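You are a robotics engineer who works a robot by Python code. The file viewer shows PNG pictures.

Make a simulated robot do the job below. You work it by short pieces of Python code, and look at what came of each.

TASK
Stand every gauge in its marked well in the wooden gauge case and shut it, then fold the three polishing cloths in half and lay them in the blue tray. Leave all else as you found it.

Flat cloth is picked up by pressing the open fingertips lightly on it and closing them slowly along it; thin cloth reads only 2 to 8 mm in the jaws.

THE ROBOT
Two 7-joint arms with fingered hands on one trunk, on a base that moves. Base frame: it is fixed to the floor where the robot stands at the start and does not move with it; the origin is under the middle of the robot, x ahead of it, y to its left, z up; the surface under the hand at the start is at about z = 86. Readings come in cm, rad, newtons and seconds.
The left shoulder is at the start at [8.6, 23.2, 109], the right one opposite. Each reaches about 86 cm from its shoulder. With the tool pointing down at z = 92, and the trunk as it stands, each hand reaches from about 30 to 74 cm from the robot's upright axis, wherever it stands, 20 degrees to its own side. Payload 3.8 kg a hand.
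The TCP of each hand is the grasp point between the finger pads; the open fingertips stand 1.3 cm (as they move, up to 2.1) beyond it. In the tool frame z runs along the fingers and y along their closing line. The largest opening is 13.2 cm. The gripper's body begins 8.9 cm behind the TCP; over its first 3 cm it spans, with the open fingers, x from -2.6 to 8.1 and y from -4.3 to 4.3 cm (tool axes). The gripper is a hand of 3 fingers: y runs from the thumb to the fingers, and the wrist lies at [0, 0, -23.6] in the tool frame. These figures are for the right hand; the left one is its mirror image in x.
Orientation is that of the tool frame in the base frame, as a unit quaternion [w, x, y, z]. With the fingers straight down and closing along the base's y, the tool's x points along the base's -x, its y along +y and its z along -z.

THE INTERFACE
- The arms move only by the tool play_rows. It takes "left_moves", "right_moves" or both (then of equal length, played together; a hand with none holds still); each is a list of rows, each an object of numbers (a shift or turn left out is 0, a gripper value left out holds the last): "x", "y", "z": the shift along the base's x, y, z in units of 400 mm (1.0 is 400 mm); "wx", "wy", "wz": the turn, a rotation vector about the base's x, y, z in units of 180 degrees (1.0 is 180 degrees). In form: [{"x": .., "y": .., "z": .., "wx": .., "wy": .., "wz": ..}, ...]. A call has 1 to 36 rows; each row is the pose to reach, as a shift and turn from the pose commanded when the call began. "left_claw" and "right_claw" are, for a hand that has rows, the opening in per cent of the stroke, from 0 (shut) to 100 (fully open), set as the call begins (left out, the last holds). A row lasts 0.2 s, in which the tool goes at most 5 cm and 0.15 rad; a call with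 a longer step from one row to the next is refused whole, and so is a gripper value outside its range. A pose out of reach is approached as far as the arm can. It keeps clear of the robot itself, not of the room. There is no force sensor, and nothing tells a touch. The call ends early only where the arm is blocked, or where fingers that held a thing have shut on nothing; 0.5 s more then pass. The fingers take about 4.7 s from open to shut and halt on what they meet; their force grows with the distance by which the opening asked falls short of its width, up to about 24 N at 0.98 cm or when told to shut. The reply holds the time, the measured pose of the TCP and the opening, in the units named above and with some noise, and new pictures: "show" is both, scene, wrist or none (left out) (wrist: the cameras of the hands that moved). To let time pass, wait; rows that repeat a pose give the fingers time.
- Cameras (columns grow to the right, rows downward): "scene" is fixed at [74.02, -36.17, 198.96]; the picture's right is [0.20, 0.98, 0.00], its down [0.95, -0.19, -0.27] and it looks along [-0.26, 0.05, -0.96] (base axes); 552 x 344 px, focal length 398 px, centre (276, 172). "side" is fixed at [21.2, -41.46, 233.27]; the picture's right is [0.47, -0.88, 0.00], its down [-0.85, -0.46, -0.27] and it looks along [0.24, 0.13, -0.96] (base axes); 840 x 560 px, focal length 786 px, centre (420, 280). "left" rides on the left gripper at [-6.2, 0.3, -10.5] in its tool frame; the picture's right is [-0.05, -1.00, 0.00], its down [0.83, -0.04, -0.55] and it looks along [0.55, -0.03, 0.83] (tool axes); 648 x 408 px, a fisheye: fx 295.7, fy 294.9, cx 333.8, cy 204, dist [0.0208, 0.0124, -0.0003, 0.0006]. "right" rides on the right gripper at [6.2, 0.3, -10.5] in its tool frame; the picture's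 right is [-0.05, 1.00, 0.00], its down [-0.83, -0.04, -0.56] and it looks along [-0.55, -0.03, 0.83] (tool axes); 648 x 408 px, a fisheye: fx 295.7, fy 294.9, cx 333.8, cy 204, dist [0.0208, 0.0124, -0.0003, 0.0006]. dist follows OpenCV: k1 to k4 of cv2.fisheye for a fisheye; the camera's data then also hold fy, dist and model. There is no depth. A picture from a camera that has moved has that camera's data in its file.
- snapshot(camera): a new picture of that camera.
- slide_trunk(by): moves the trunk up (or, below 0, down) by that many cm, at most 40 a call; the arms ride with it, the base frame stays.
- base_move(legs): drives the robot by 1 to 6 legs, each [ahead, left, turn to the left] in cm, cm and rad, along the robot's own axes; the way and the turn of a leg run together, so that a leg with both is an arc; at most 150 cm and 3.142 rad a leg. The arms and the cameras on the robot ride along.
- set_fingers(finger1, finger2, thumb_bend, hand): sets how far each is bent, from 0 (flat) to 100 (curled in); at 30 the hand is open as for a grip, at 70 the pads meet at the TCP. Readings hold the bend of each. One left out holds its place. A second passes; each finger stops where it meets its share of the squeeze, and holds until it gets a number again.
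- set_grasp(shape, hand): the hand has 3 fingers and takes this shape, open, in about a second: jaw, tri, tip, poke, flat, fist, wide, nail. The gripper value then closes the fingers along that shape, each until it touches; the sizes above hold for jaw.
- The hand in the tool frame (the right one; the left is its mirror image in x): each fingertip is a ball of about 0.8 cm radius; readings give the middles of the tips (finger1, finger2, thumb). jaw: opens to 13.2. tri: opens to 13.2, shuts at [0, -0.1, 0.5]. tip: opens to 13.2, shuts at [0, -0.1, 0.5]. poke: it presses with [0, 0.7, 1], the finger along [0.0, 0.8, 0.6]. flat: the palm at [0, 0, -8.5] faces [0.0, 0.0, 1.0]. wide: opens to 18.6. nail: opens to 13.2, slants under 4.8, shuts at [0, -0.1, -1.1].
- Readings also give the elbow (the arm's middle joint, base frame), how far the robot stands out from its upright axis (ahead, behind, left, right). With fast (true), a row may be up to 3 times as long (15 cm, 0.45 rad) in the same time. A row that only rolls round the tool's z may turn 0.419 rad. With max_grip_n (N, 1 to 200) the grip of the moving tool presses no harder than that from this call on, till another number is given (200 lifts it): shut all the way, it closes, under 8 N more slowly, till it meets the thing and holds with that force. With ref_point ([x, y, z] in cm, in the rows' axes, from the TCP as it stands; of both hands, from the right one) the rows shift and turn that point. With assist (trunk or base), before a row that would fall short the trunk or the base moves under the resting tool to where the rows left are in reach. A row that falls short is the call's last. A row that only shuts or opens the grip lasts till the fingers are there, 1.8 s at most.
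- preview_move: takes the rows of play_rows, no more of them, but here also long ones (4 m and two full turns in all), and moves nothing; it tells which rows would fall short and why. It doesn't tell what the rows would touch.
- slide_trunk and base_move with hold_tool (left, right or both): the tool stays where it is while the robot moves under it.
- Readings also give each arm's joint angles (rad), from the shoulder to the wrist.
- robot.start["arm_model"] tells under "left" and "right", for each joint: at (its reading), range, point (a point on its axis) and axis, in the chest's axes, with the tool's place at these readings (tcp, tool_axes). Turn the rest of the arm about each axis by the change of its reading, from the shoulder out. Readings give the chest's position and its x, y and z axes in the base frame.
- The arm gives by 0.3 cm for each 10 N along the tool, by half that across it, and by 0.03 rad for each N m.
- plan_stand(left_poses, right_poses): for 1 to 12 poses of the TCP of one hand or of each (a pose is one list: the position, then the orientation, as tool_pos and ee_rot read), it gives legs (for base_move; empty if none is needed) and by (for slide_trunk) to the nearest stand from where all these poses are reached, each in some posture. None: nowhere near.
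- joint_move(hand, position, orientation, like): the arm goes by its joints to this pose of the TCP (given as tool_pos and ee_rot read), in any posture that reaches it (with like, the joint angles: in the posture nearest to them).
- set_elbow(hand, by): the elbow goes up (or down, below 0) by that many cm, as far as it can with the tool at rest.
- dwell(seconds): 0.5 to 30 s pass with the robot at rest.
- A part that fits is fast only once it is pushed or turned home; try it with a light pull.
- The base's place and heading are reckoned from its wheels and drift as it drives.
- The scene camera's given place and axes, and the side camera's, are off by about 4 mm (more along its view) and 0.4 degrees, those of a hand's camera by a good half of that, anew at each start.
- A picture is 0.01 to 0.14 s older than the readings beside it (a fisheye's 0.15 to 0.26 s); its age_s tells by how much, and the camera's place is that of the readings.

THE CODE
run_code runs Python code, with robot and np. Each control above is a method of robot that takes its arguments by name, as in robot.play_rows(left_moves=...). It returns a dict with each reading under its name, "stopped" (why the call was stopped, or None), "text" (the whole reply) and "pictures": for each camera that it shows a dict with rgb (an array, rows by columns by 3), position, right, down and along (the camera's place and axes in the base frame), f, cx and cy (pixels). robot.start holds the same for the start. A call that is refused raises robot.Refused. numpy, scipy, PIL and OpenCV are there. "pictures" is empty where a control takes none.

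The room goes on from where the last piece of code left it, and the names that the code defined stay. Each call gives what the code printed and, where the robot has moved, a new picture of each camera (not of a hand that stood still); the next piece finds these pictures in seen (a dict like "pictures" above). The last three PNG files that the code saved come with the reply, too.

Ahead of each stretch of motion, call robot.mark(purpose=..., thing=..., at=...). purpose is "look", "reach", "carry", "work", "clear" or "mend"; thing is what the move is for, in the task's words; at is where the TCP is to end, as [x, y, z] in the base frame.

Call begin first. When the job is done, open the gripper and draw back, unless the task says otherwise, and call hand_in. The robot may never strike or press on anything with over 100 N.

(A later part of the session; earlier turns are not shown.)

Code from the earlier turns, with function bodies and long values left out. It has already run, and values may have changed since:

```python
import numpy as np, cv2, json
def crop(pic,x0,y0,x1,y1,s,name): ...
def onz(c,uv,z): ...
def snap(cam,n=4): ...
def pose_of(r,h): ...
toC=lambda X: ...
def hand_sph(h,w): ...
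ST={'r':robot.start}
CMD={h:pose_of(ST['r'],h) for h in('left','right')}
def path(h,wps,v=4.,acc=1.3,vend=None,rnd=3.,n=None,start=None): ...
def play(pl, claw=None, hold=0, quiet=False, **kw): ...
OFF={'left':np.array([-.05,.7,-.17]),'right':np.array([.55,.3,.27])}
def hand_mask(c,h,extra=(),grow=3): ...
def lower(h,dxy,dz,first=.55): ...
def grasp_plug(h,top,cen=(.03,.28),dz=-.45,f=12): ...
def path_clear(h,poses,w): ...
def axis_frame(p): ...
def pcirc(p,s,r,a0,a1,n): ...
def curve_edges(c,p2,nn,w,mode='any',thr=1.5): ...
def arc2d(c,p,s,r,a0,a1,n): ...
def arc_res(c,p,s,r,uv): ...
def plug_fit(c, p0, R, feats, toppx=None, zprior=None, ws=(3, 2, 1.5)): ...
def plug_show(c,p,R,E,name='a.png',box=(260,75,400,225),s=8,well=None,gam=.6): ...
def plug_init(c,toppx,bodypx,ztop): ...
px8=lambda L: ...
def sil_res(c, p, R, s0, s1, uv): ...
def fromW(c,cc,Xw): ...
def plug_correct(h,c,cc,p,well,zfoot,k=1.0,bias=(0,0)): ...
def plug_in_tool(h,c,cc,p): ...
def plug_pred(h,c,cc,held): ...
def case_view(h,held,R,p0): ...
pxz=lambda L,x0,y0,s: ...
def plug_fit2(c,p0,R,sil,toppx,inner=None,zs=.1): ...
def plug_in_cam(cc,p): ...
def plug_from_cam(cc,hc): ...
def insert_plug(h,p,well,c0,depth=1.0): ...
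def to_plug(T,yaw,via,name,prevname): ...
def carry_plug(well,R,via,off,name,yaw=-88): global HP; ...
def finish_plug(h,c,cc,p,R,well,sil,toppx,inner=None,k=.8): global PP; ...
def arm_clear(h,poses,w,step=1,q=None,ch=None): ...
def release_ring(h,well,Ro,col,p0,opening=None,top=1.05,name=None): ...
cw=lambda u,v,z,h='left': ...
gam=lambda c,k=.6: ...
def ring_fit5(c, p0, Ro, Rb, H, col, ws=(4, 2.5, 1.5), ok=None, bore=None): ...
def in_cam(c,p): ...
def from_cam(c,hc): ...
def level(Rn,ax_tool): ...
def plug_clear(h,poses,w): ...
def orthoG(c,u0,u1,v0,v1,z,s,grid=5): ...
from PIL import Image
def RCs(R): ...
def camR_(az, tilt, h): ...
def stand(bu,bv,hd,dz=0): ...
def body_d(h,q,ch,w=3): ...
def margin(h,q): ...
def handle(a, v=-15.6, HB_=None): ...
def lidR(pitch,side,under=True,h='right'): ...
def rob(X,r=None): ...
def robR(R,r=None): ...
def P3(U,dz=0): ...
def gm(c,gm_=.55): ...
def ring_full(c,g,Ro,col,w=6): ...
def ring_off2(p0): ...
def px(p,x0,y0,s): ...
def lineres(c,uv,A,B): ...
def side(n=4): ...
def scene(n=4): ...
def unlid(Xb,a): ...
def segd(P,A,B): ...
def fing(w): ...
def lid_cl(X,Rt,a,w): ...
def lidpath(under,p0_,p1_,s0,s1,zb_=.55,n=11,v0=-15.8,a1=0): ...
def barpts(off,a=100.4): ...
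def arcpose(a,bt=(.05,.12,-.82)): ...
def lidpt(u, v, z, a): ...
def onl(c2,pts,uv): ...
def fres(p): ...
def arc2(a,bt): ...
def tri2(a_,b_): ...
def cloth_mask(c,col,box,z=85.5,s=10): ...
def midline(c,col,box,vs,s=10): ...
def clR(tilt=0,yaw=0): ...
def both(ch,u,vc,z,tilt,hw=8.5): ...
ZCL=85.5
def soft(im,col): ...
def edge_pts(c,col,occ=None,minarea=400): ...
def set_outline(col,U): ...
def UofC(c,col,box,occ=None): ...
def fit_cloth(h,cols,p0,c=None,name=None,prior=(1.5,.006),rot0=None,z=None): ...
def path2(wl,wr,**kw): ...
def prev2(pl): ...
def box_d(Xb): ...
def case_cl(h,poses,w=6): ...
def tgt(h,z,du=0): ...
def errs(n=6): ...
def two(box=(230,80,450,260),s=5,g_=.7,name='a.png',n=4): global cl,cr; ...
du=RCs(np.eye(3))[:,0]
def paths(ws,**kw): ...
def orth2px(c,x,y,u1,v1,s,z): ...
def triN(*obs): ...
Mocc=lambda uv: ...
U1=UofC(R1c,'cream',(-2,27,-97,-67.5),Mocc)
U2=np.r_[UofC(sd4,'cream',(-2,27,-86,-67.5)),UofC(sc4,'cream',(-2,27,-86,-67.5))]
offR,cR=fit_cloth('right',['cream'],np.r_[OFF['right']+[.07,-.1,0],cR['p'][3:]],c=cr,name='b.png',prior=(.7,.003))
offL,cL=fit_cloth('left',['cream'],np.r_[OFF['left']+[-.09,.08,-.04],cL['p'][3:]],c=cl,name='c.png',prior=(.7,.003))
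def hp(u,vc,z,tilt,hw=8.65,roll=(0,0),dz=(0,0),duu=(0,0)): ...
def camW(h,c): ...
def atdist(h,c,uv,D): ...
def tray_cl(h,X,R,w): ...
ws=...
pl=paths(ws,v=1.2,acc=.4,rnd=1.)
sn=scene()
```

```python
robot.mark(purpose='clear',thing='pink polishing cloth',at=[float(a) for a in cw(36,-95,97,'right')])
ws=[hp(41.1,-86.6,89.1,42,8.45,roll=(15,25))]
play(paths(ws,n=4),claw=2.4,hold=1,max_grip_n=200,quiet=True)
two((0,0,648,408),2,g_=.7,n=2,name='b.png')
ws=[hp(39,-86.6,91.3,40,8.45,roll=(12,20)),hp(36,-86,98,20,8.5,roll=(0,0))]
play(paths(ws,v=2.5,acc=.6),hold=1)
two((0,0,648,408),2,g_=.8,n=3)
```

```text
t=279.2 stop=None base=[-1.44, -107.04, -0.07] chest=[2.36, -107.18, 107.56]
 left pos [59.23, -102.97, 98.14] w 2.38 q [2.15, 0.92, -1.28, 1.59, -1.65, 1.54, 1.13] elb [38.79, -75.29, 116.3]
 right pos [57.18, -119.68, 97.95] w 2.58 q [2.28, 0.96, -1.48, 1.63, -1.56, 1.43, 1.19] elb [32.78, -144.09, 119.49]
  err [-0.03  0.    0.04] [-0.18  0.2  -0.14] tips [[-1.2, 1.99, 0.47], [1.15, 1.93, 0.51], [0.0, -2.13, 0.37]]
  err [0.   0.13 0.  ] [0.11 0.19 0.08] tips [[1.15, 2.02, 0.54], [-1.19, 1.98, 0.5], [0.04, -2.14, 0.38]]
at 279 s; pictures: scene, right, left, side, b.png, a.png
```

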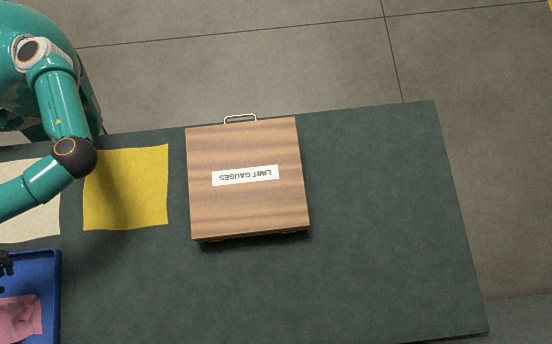

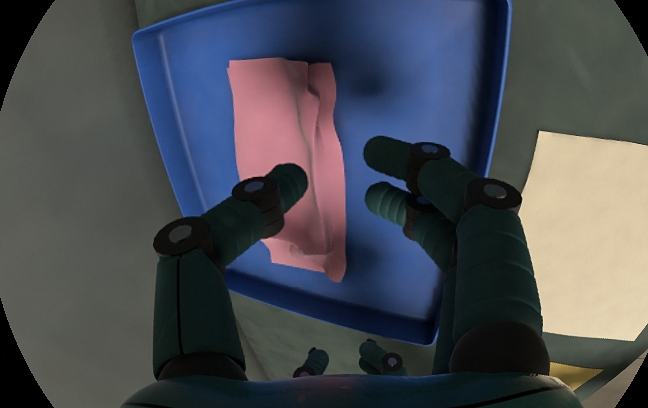

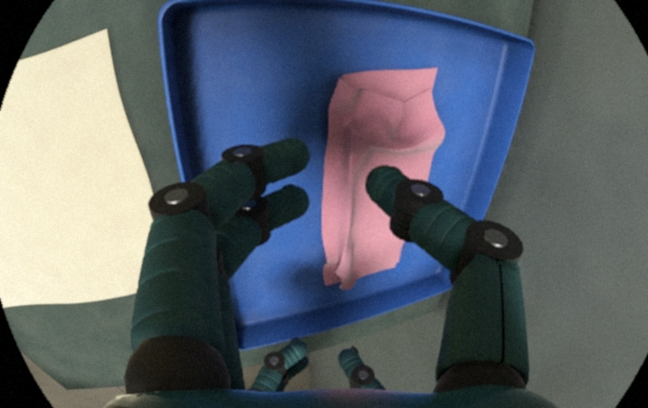

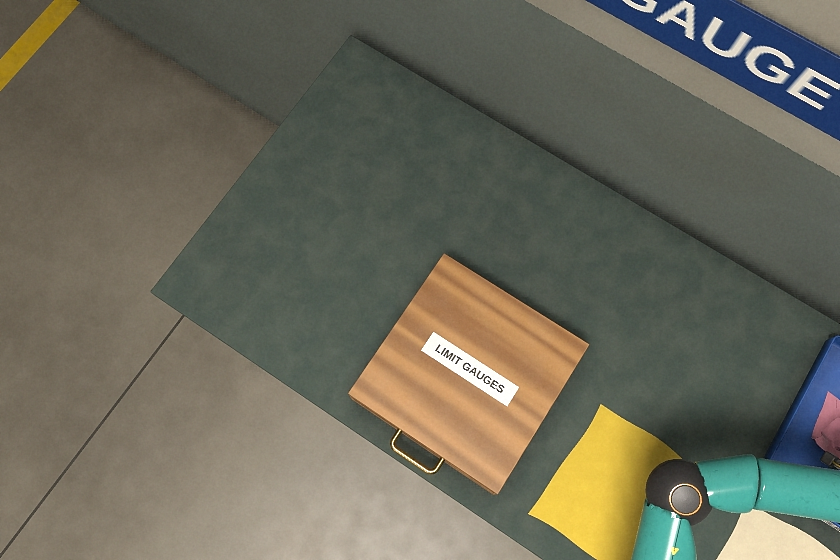

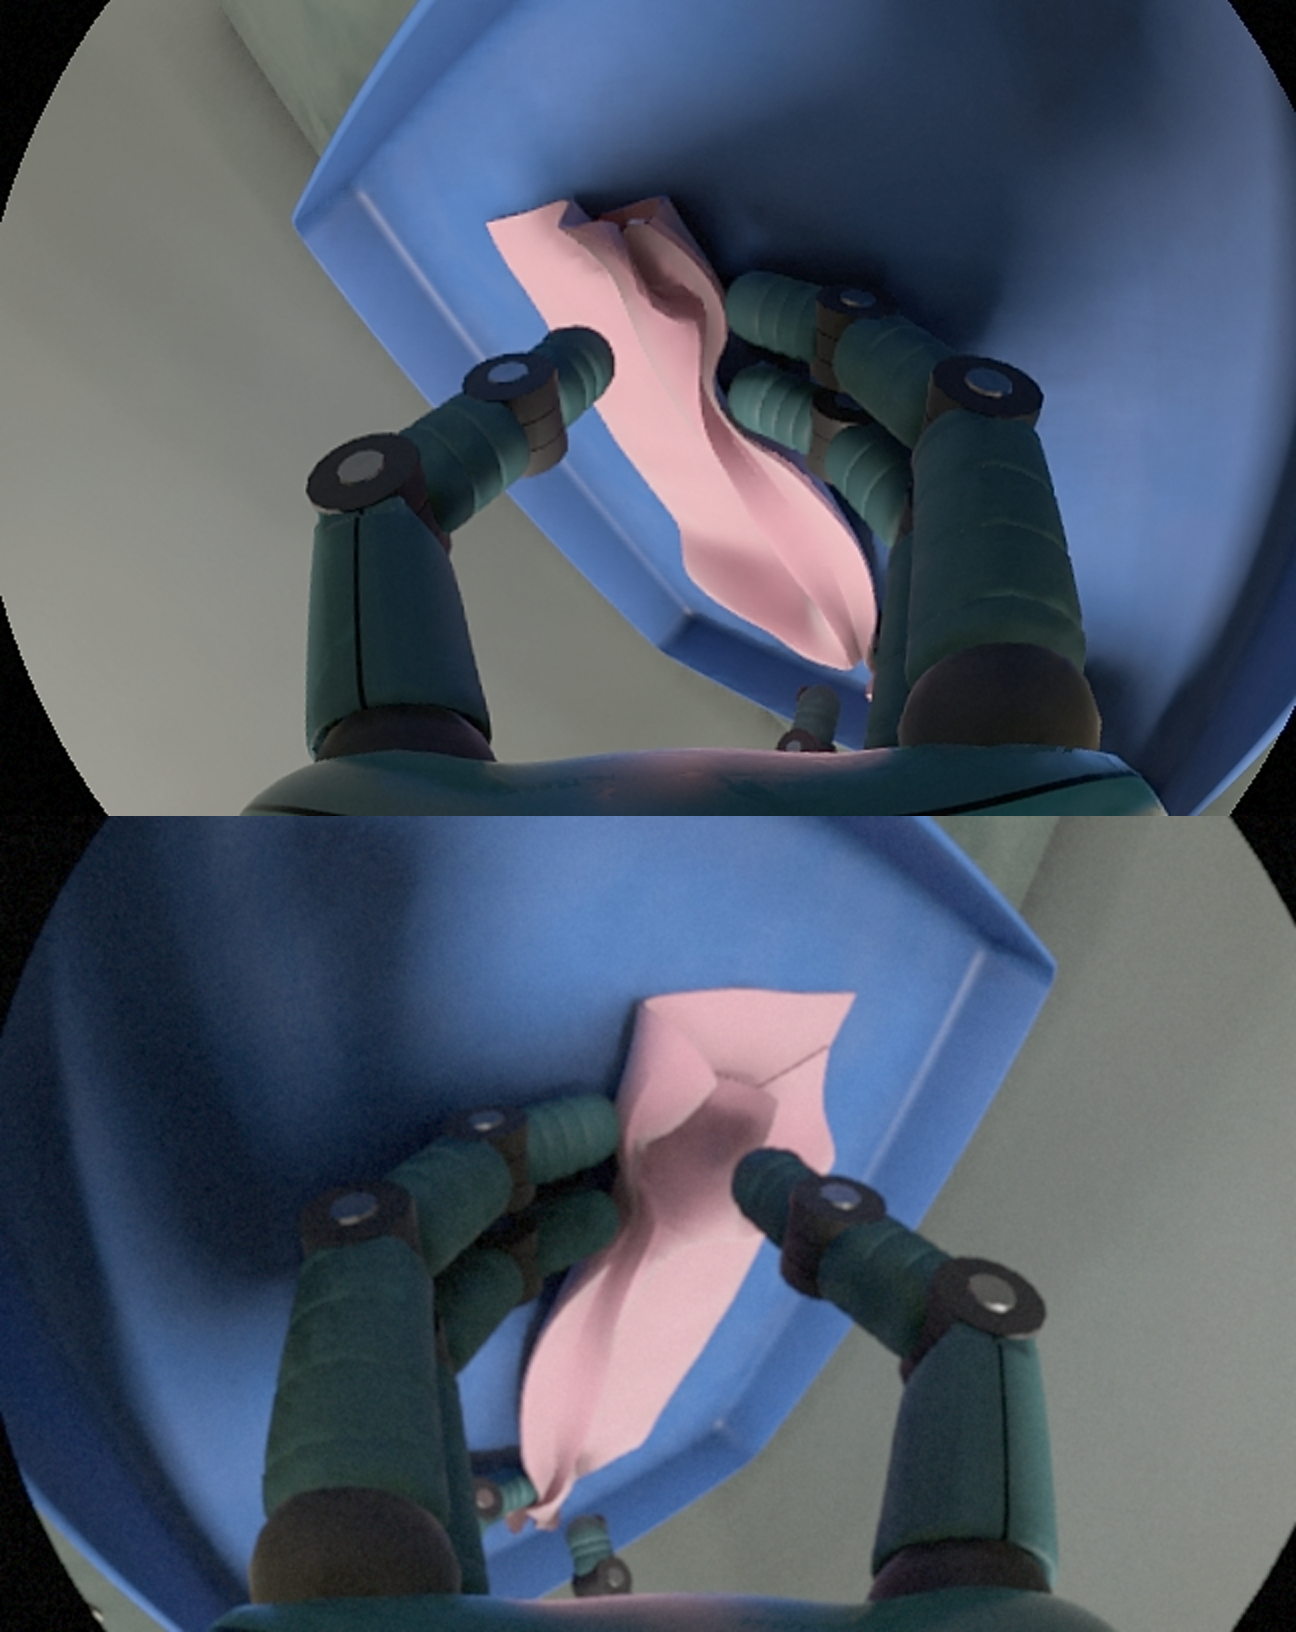

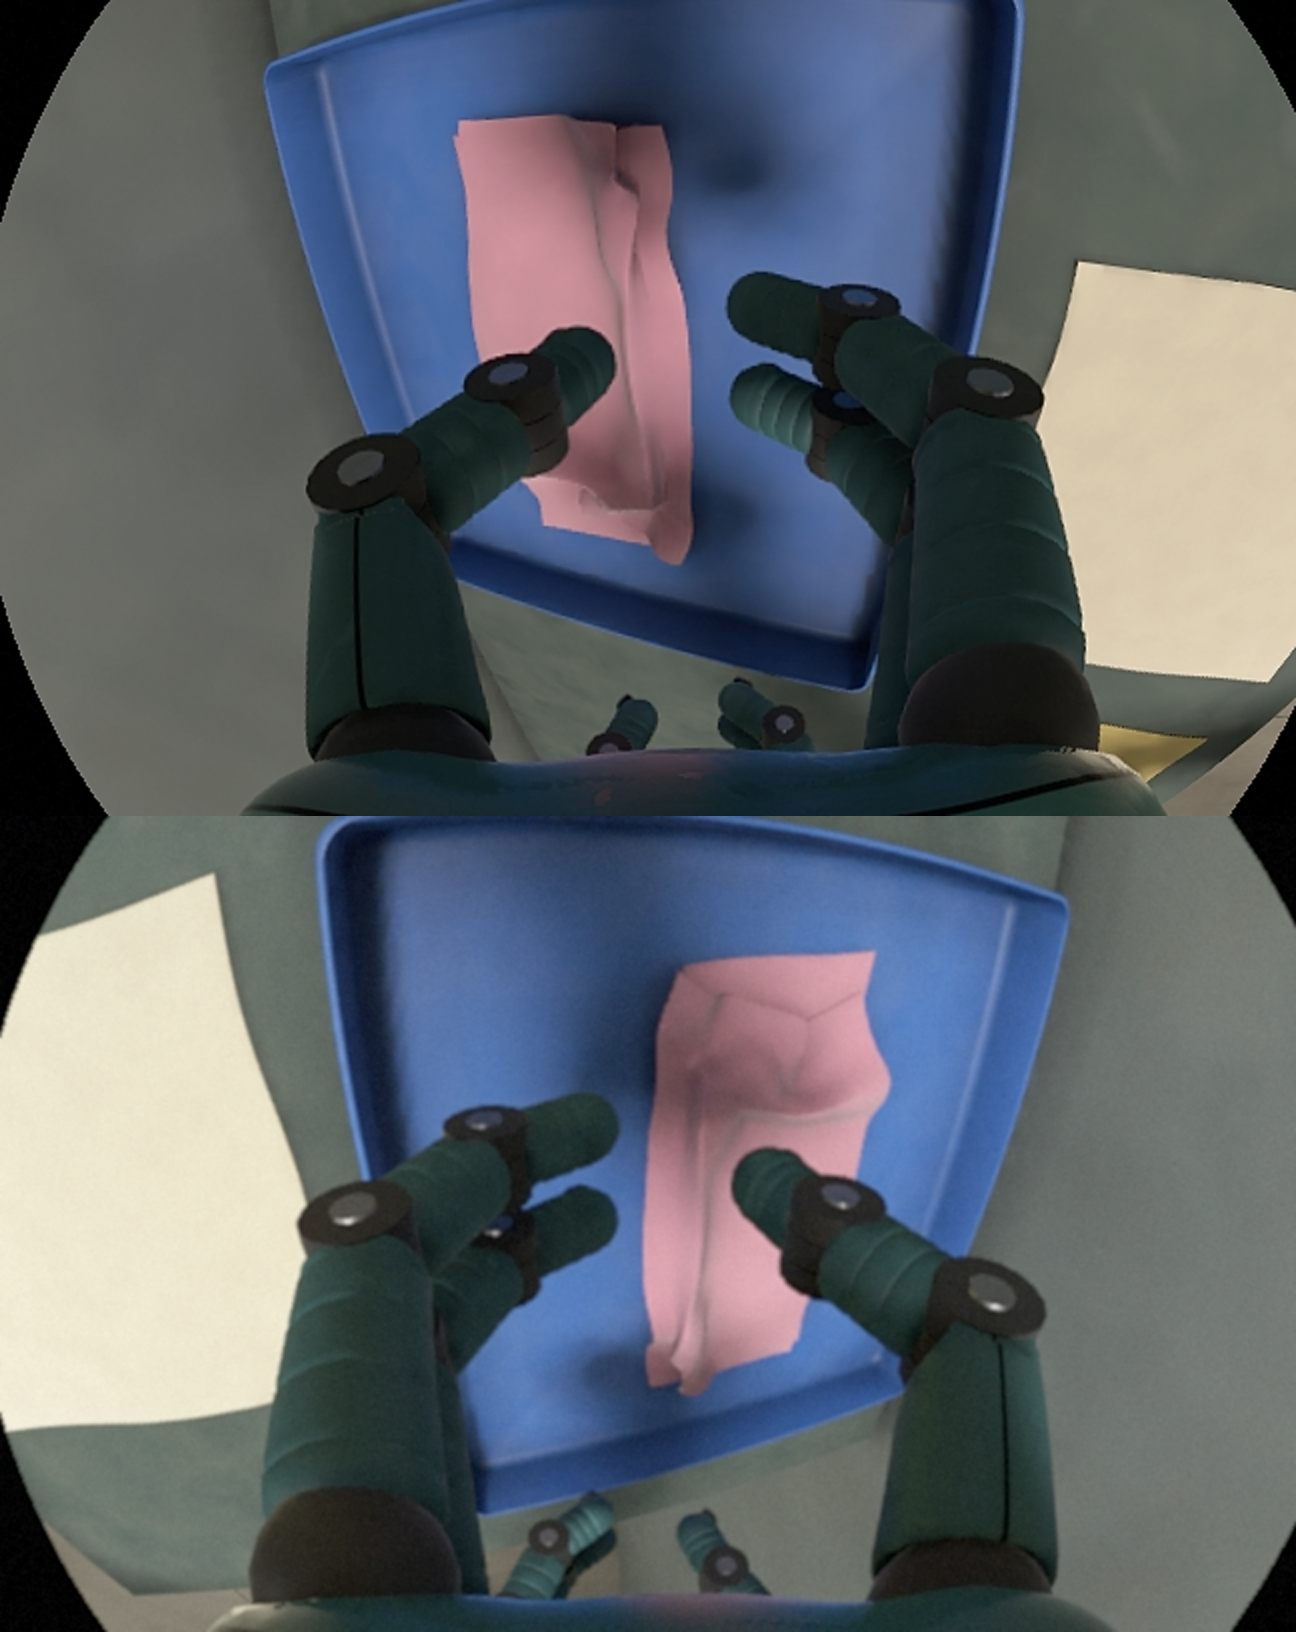

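```python
cr=snap('right',6); cl=snap('left',8); sd=side(6); sn=scene(8)
offR,cR=fit_cloth('right',['cream'],np.r_[OFF['right']+[.07,-.1,0],cR['p'][3:]],c=cr,prior=(.4,.003))
offL,cL=fit_cloth('left',['cream'],np.r_[OFF['left']+[-.09,.08,-.04],cL['p'][3:]],c=cl,prior=(.4,.003))
def enh(im,lo=90,hi=250): return np.clip((im.astype(np.float32)-lo)*255/(hi-lo),0,255).astype(np.uint8)
def cst(im):
    g=im[...,0].astype(np.float32); hp_=g-cv2.GaussianBlur(g,(0,0),12); return np.clip(im+2.5*np.clip(hp_,-25,25)[...,None],0,255).astype(np.uint8)
B=(36,58,-102,-71)
ims=[cst(orthoG(c_,*B,86.2,22)) for c_ in (cL,cR,sn,sd)]
Image.fromarray(np.vstack([np.hstack(ims[:2]),np.hstack(ims[2:])])).save('a.png')
Image.fromarray(cst(cv2.resize(cl['rgb'][50:200,300:470],None,fx=7,fy=7,interpolation=cv2.INTER_CUBIC))).save('b.png')
```

```text
right fit [ 2.64  0.78 -0.43] [0.54 0.21 0.3 ] n [63] rms 0.22 off [ 2.57  0.89 -0.39] TCP uvz [ 36.5  -94.23  97.56]
left fit [ 1.5   1.08 -0.36] [-0.39 -0.56 -0.04] n [69] rms 0.20 off [ 1.59  1.01 -0.28] TCP uvz [ 36.15 -77.37  97.86]
at 279 s; pictures: a.png, b.png
```

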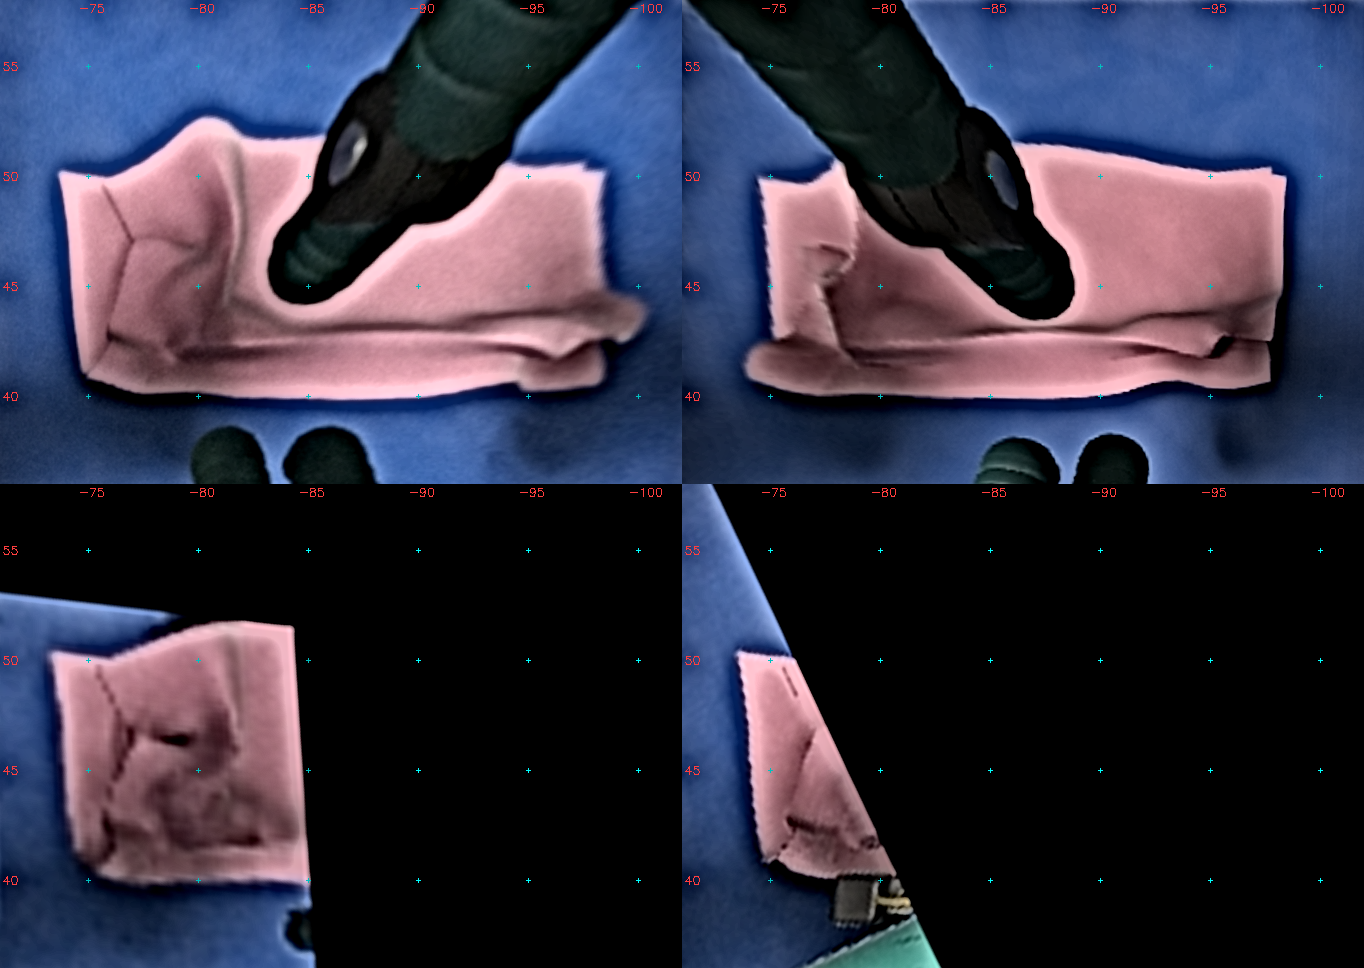

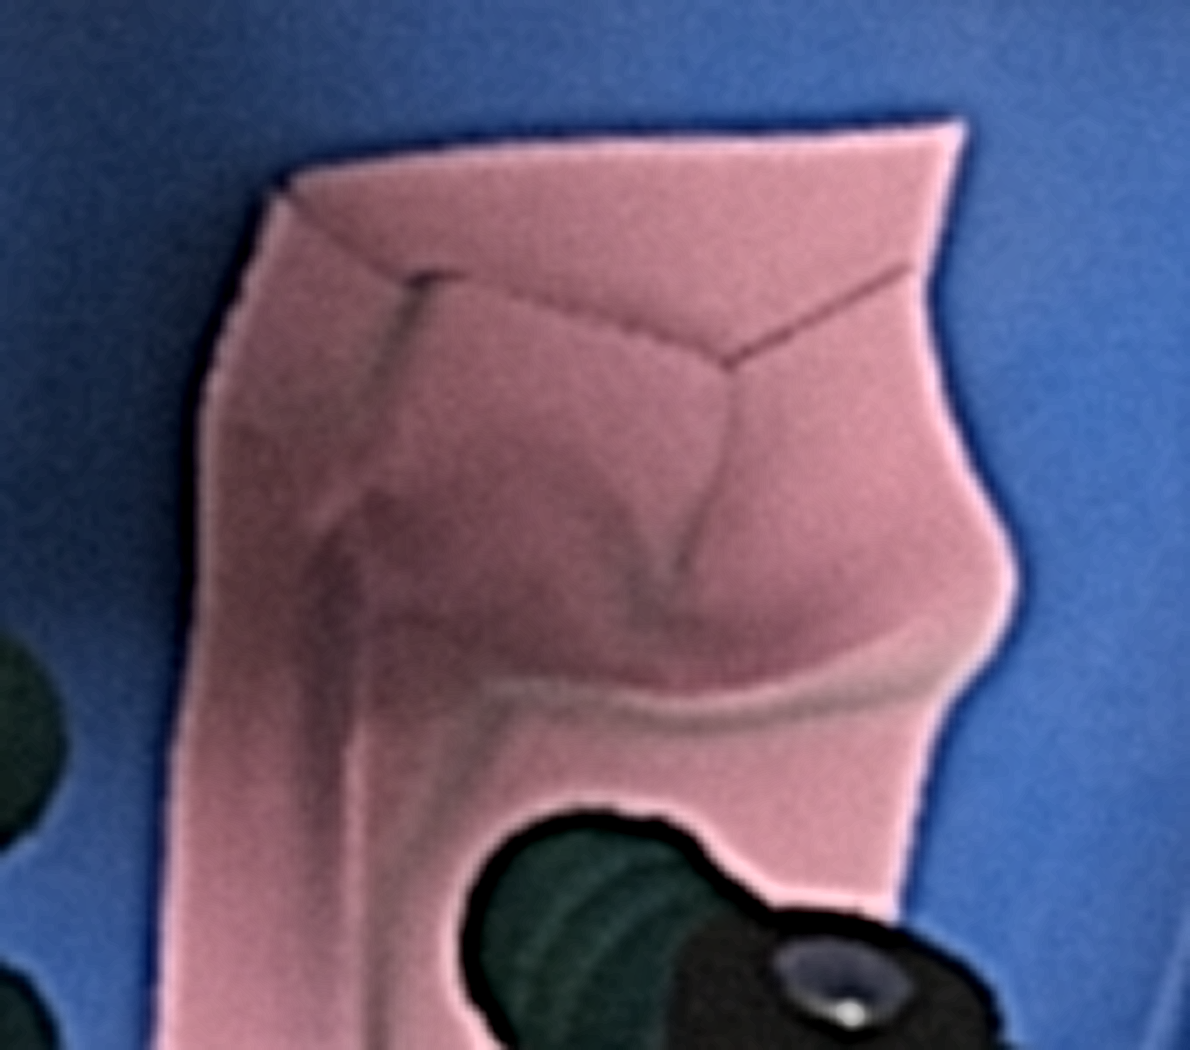

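```python
OFF['left']=np.array([1.5,.95,-.1]); OFF['right']=np.array([2.25,.85,-.05])
def lz(u,v,zt): X=cw(u,v,0,'left'); X[2]=zt; return X
Rs=clR(20)
pa=path('left',[(lz(47.3,-84.3,91),Rs),(lz(47.8,-84.3,87.9),None)],v=3.,acc=1.,rnd=1.5)
pb=path('left',[(lz(47.8,-75,87.85),None),(lz(47.3,-74.3,90),None),(lz(42,-75,96),None)],v=1.3,acc=.6,rnd=.8,start=pa[-1])
PL=pa+pb
PR=path('right',[(cw(20,-91.5,97,'right'),clR(0)),(cw(12.8,-90.7,92,'right'),None)],n=len(PL))
pl={'left':PL,'right':PR}; print(len(PL),prev2(pl),min(tray_cl('left',X,R,0)[1] for X,R in PL),min(tray_cl('right',X,R,5)[1] for X,R in PR))
```

```text
26 every row is in reach
left  2.1 6.1
at 279 s; pictures: scene, side
```

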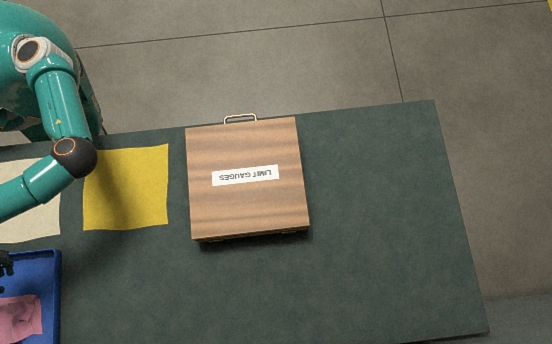

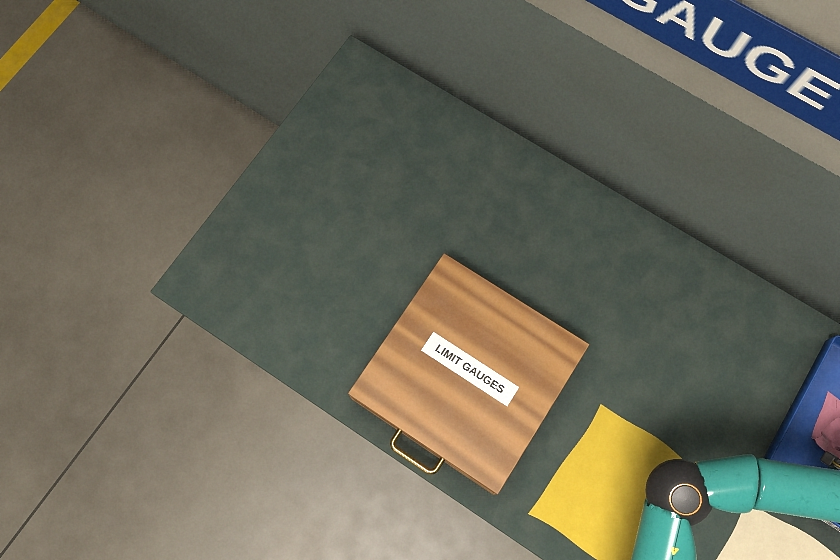

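```python
robot.mark(purpose='work',thing='pink polishing cloth',at=[float(a) for a in lz(47.8,-75,87.85)])
n=len(pa)
play({'left':PL[:n],'right':PR[:n]},claw={'left':0,'right':5.0},max_grip_n=200)
e=pose_of(ST['r'],'left')[0][2]-CMD['left'][0][2]
cl=snap('left',4); Image.fromarray(cv2.resize(gm(cl,.8)['rgb'][0:300,150:520],None,fx=3,fy=3,interpolation=cv2.INTER_CUBIC)).save('a.png'); print(e)
```

```text
t=281.5 stop=None base=[-1.44, -107.03, -0.07] chest=[2.35, -107.17, 107.56]
 left pos [70.39, -110.79, 87.93] w 0.00 q [2.07, 0.44, -1.35, 0.77, -1.75, 1.32, 0.79] elb [40.5, -89.69, 109.91]
 right pos [49.99, -117.81, 97.53] w 5.10 q [2.29, 0.97, -1.44, 1.76, -1.41, 1.52, 1.31] elb [32.61, -144.3, 119.89]
  err [0.05 0.   0.03] [-0.09  0.11 -0.21] tips [[-1.22, 0.5, 0.44], [1.21, 0.4, 0.45], [-0.04, -0.46, 0.31]]
  err [-0.    0.06 -0.01] [-0.27  0.01  0.01] tips [[1.22, 3.29, 0.45], [-1.24, 3.3, 0.45], [0.03, -3.38, 0.38]]
0.030000000000015348
at 281 s; pictures: scene, right, left, side, a.png
```

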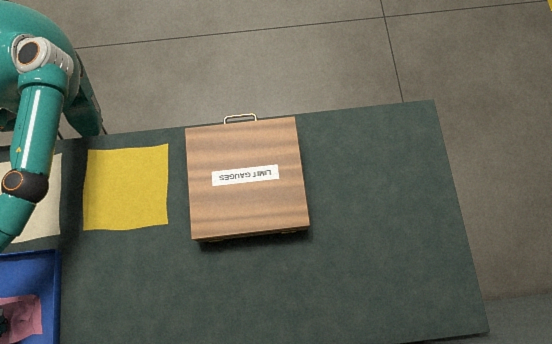

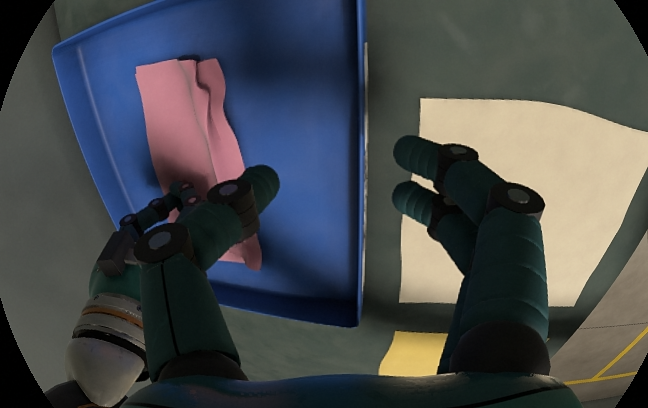

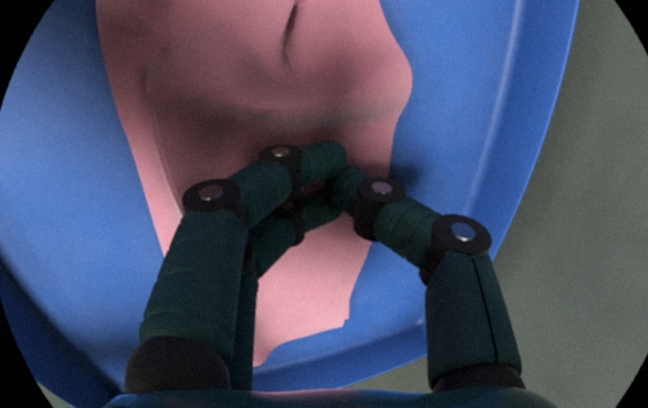

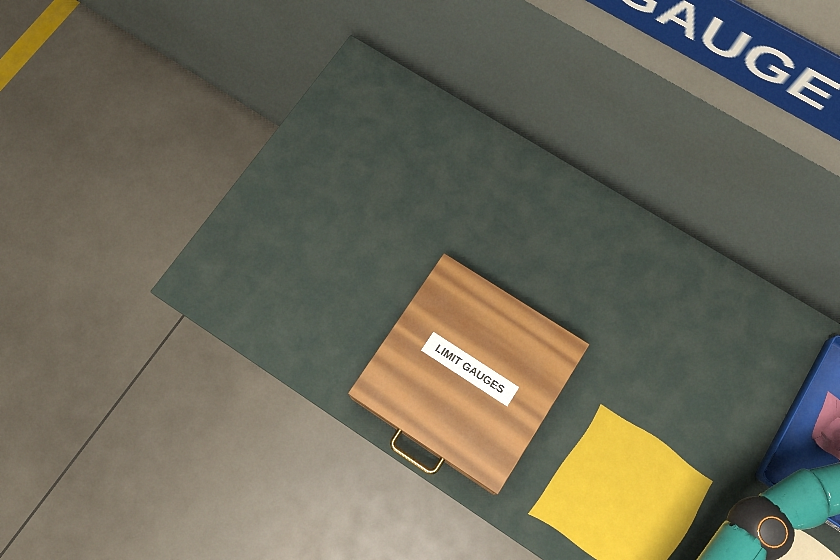

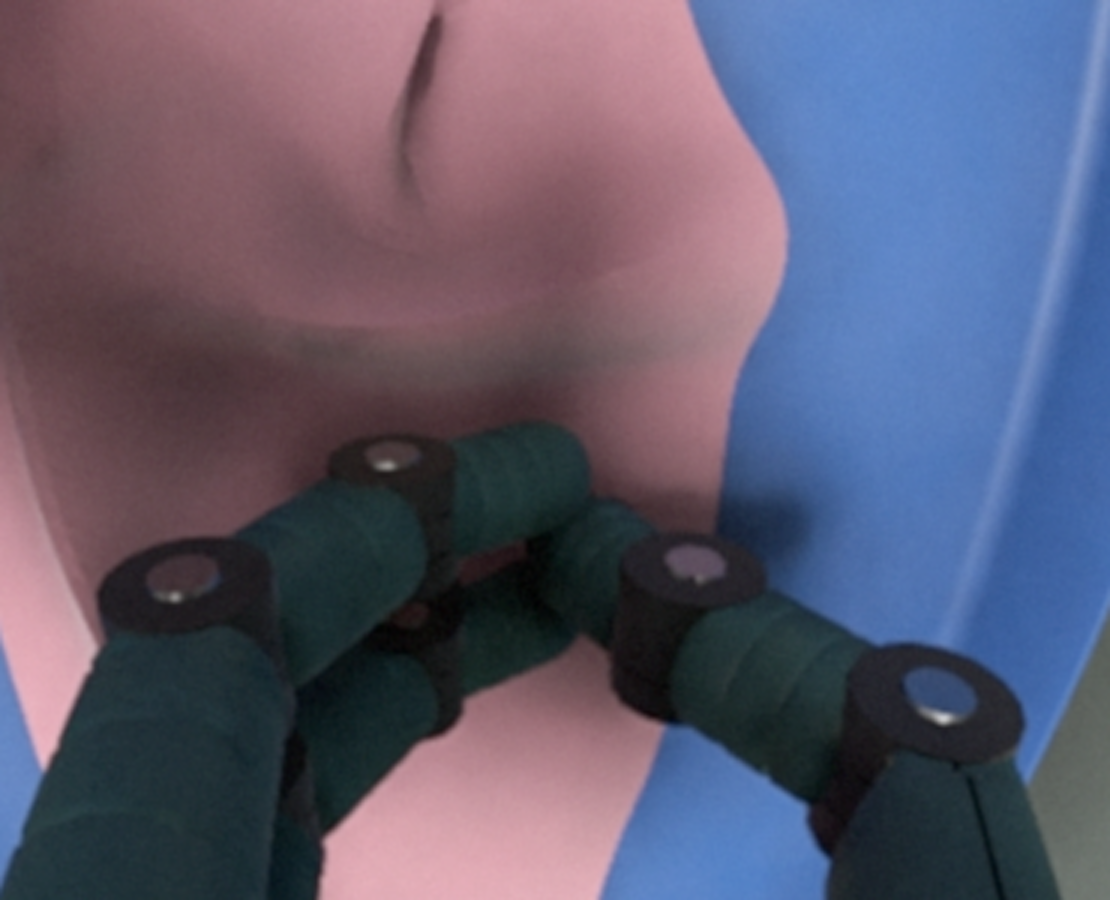

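```python
play({'left':PL[n:],'right':PR[n:]},hold=1)
cr=snap('right',6); cl=snap('left',8); sd=side(6); sn=scene(8); cL2=camW('left',cl)
ims=[cst(orthoG(c_,36,58,-102,-70,86.2,22)) for c_ in (cL2,sn)]
Image.fromarray(np.hstack(ims)).save('a.png')
```

```text
t=285.4 stop=None base=[-1.44, -107.04, -0.07] chest=[2.39, -107.19, 107.45]
 left pos [65.42, -101.01, 96.0] w 0.00 q [2.12, 0.87, -1.32, 1.35, -1.68, 1.46, 0.94] elb [39.51, -76.5, 114.78]
 right pos [34.24, -114.06, 92.01] w 5.10 q [2.28, 0.95, -1.44, 2.17, -1.27, 1.41, 1.71] elb [33.0, -143.69, 119.49]
  err [ 0.07  0.03 -0.  ] [-0.1  -0.05 -0.2 ] tips [[-1.22, 0.5, 0.44], [1.21, 0.4, 0.45], [0.01, -0.36, 0.23]]
  err [ 0.06  0.06 -0.04] [0.01 0.16 0.05] tips [[1.22, 3.29, 0.45], [-1.24, 3.3, 0.45], [0.03, -3.38, 0.38]]
at 285 s; pictures: scene, right, left, side, a.png
```

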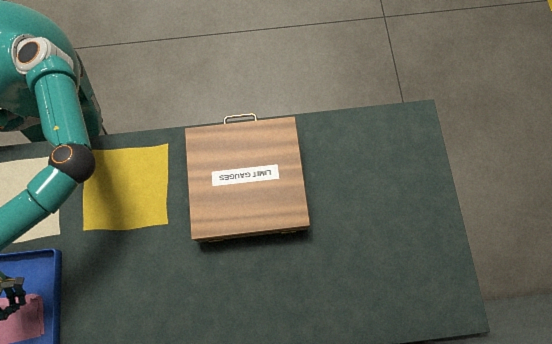

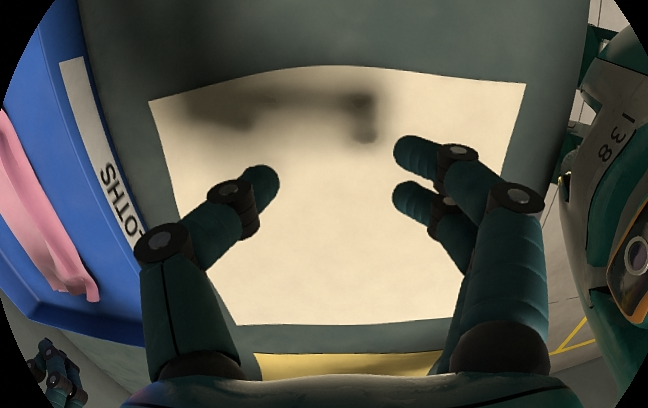

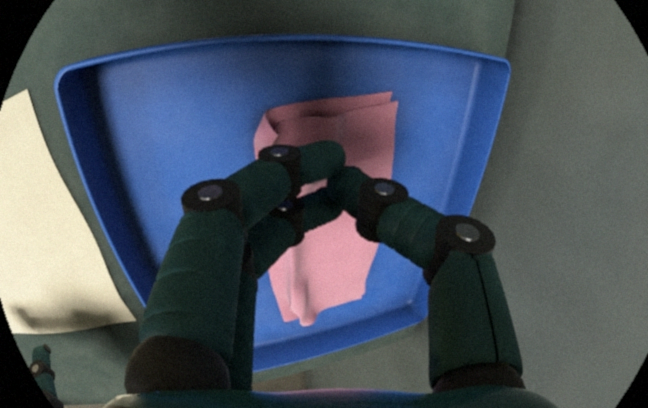

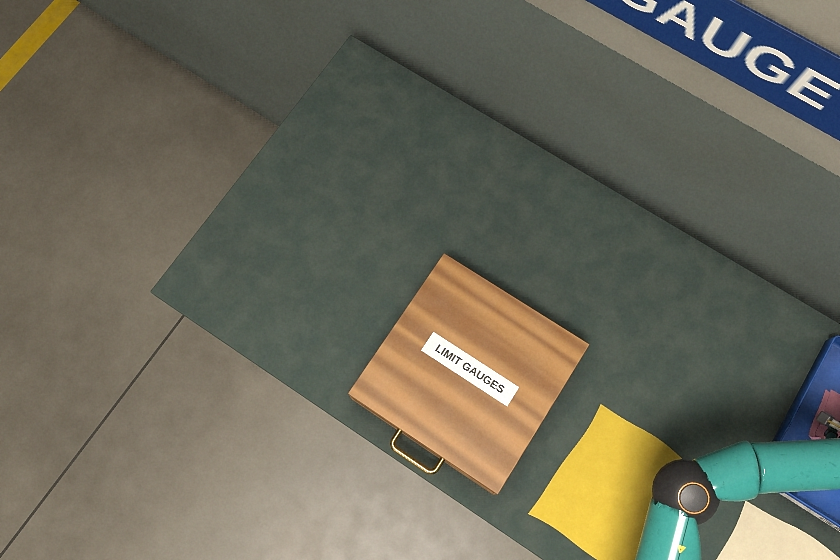

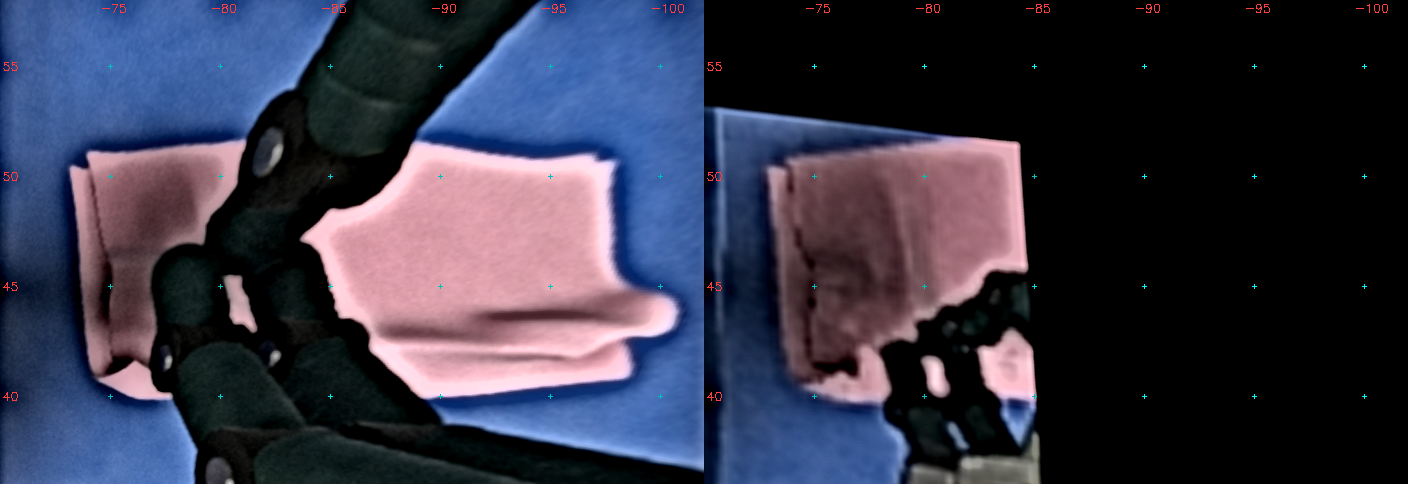

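```python
offR,cR=fit_cloth('right',['cream','yellow'],np.r_[OFF['right']+[.07,-.1,0],cR['p'][3:]],c=cr,prior=(.5,.003),name='a.png')
UR=UofC(cR,'cream',(-2,27,-97,-67.5),hand_mask(cr,'right',grow=5)[1])
def mids(U,vs,w=.5):
    o=[]
    for v in vs:
        k=abs(U[:,1]-v)<w; a=U[k&(U[:,0]<3)]; b=U[k&(U[:,0]>22)]
        if len(a) and len(b): o.append((v,round(a[:,0].mean(),2),round(b[:,0].mean(),2),round((a[:,0].mean()+b[:,0].mean())/2,2)))
    return [tuple(float(x) for x in t) for t in o]
UA=np.r_[UR,U2]; print(mids(UA,[-71.5,-73,-78,-82,-86,-89,-90.5,-91.7,-93]))
k=abs(UR[:,0]-12.7)<1.5; print(UR[k&(UR[:,1]<-90),1].mean(),UA[(abs(UA[:,0]-12.7)<1.5)&(UA[:,1]>-72),1].mean())
for uv in ((148.5,101),(526.5,83)): print(toC(onz(cR,uv,ZCL)))
```

```text
right fit [2.42 0.53 0.08] [0.51 0.17 0.32] n [117, 43] rms 0.17 off [2.36 0.63 0.13] TCP uvz [ 12.98 -90.84  92.14]
[(-71.5, 0.19, 24.38, 12.29), (-73.0, 0.43, 24.45, 12.44), (-78.0, 0.68, 24.92, 12.8), (-82.0, 0.65, 25.29, 12.97), (-86.0, 0.82, 25.05, 12.94), (-89.0, 0.96, 24.84, 12.9), (-90.5, 0.85, 24.75, 12.8), (-91.7, 0.72, 24.35, 12.53), (-93.0, 0.56, 24.76, 12.66)]
-93.57957378467631 -70.17996655611954
[ 24.77 -94.14  85.5 ]
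[  0.37 -94.27  85.5 ]
at 285 s; pictures: a.png
```

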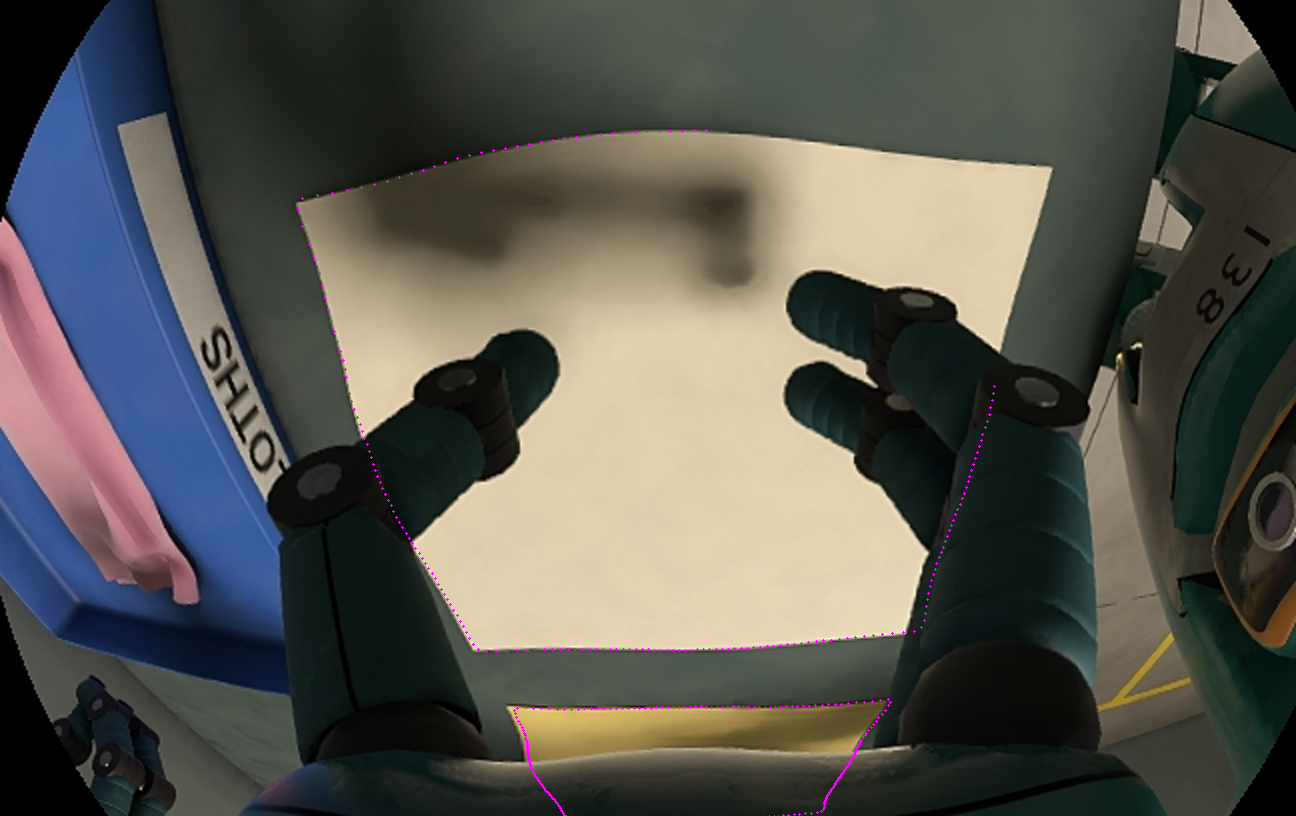

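```python
k=(UR[:,0]<1.6)|((UR[:,1]<-94)&(UR[:,0]<24.9)); set_outline('cream',np.r_[U1[(U1[:,1]>-93.5)],U2,UR[k]])
OFF['right']=offR.copy(); OFF['left']=np.array([1.75,.65,-.1])
G={'left':(12.45,-72.9),'right':(12.72,-92.0)}; RP={'left':clR(-1.0,.6),'right':clR(-.3,.6)}
pl=path2([(cw(24,-73.3,96,'left'),RP['left']),(tgt('left',92.5)+du*1.5,None),(tgt('left',89.5),None)],[(tgt('right',89.5),RP['right'])],v=4.)
print(len(pl['left']),prev2(pl),min(tray_cl('left',X,R,4)[1] for X,R in pl['left']))
robot.mark(purpose='reach',thing='cream polishing cloth',at=[float(a) for a in tgt('right',87.1)])
play(pl,claw=3.7,hold=1)
offR,cR=fit_cloth('right',['cream','yellow'],cR['p'],prior=(.5,.003),name='a.png')
offL,cL=fit_cloth('left',['cream','yellow'],np.r_[OFF['left']+[-.09,.08,-.04],cL['p'][3:]],prior=(.5,.004),name='b.png')
```

```text
11 every row is in reach
left  0.7
t=288.1 stop=None base=[-1.44, -107.04, -0.07] chest=[2.36, -107.2, 107.6]
 left pos [35.7, -96.12, 89.6] w 3.81 q [1.98, 1.2, -1.24, 2.32, -1.37, 1.53, 1.56] elb [35.12, -66.2, 113.81]
 right pos [34.06, -115.14, 89.39] w 3.65 q [2.22, 0.96, -1.48, 2.22, -1.34, 1.38, 1.71] elb [33.12, -144.6, 118.1]
  err [-0.    0.02  0.  ] [ 0.04 -0.11  0.1 ] tips [[-1.23, 2.53, 0.49], [1.19, 2.68, 0.57], [0.03, -2.83, 0.34]]
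  err [0.08 0.06 0.02] [-0.02 -0.14 -0.06] tips [[1.23, 2.57, 0.5], [-1.14, 2.56, 0.48], [-0.01, -2.64, 0.35]]
right fit [ 2.41  0.51 -0.03] [0.48 0.17 0.32] n [145] rms 0.13 off [2.34 0.6  0.02] TCP uvz [ 12.88 -91.97  89.41]
left fit [ 0.9  1.1 -0.3] [-0.4  -0.54  0.34] n [183, 28] rms 0.18 off [ 1.04  1.02 -0.26] TCP uvz [ 11.58 -72.57  89.34]
at 288 s; pictures: scene, right, left, side, a.png, b.png
```

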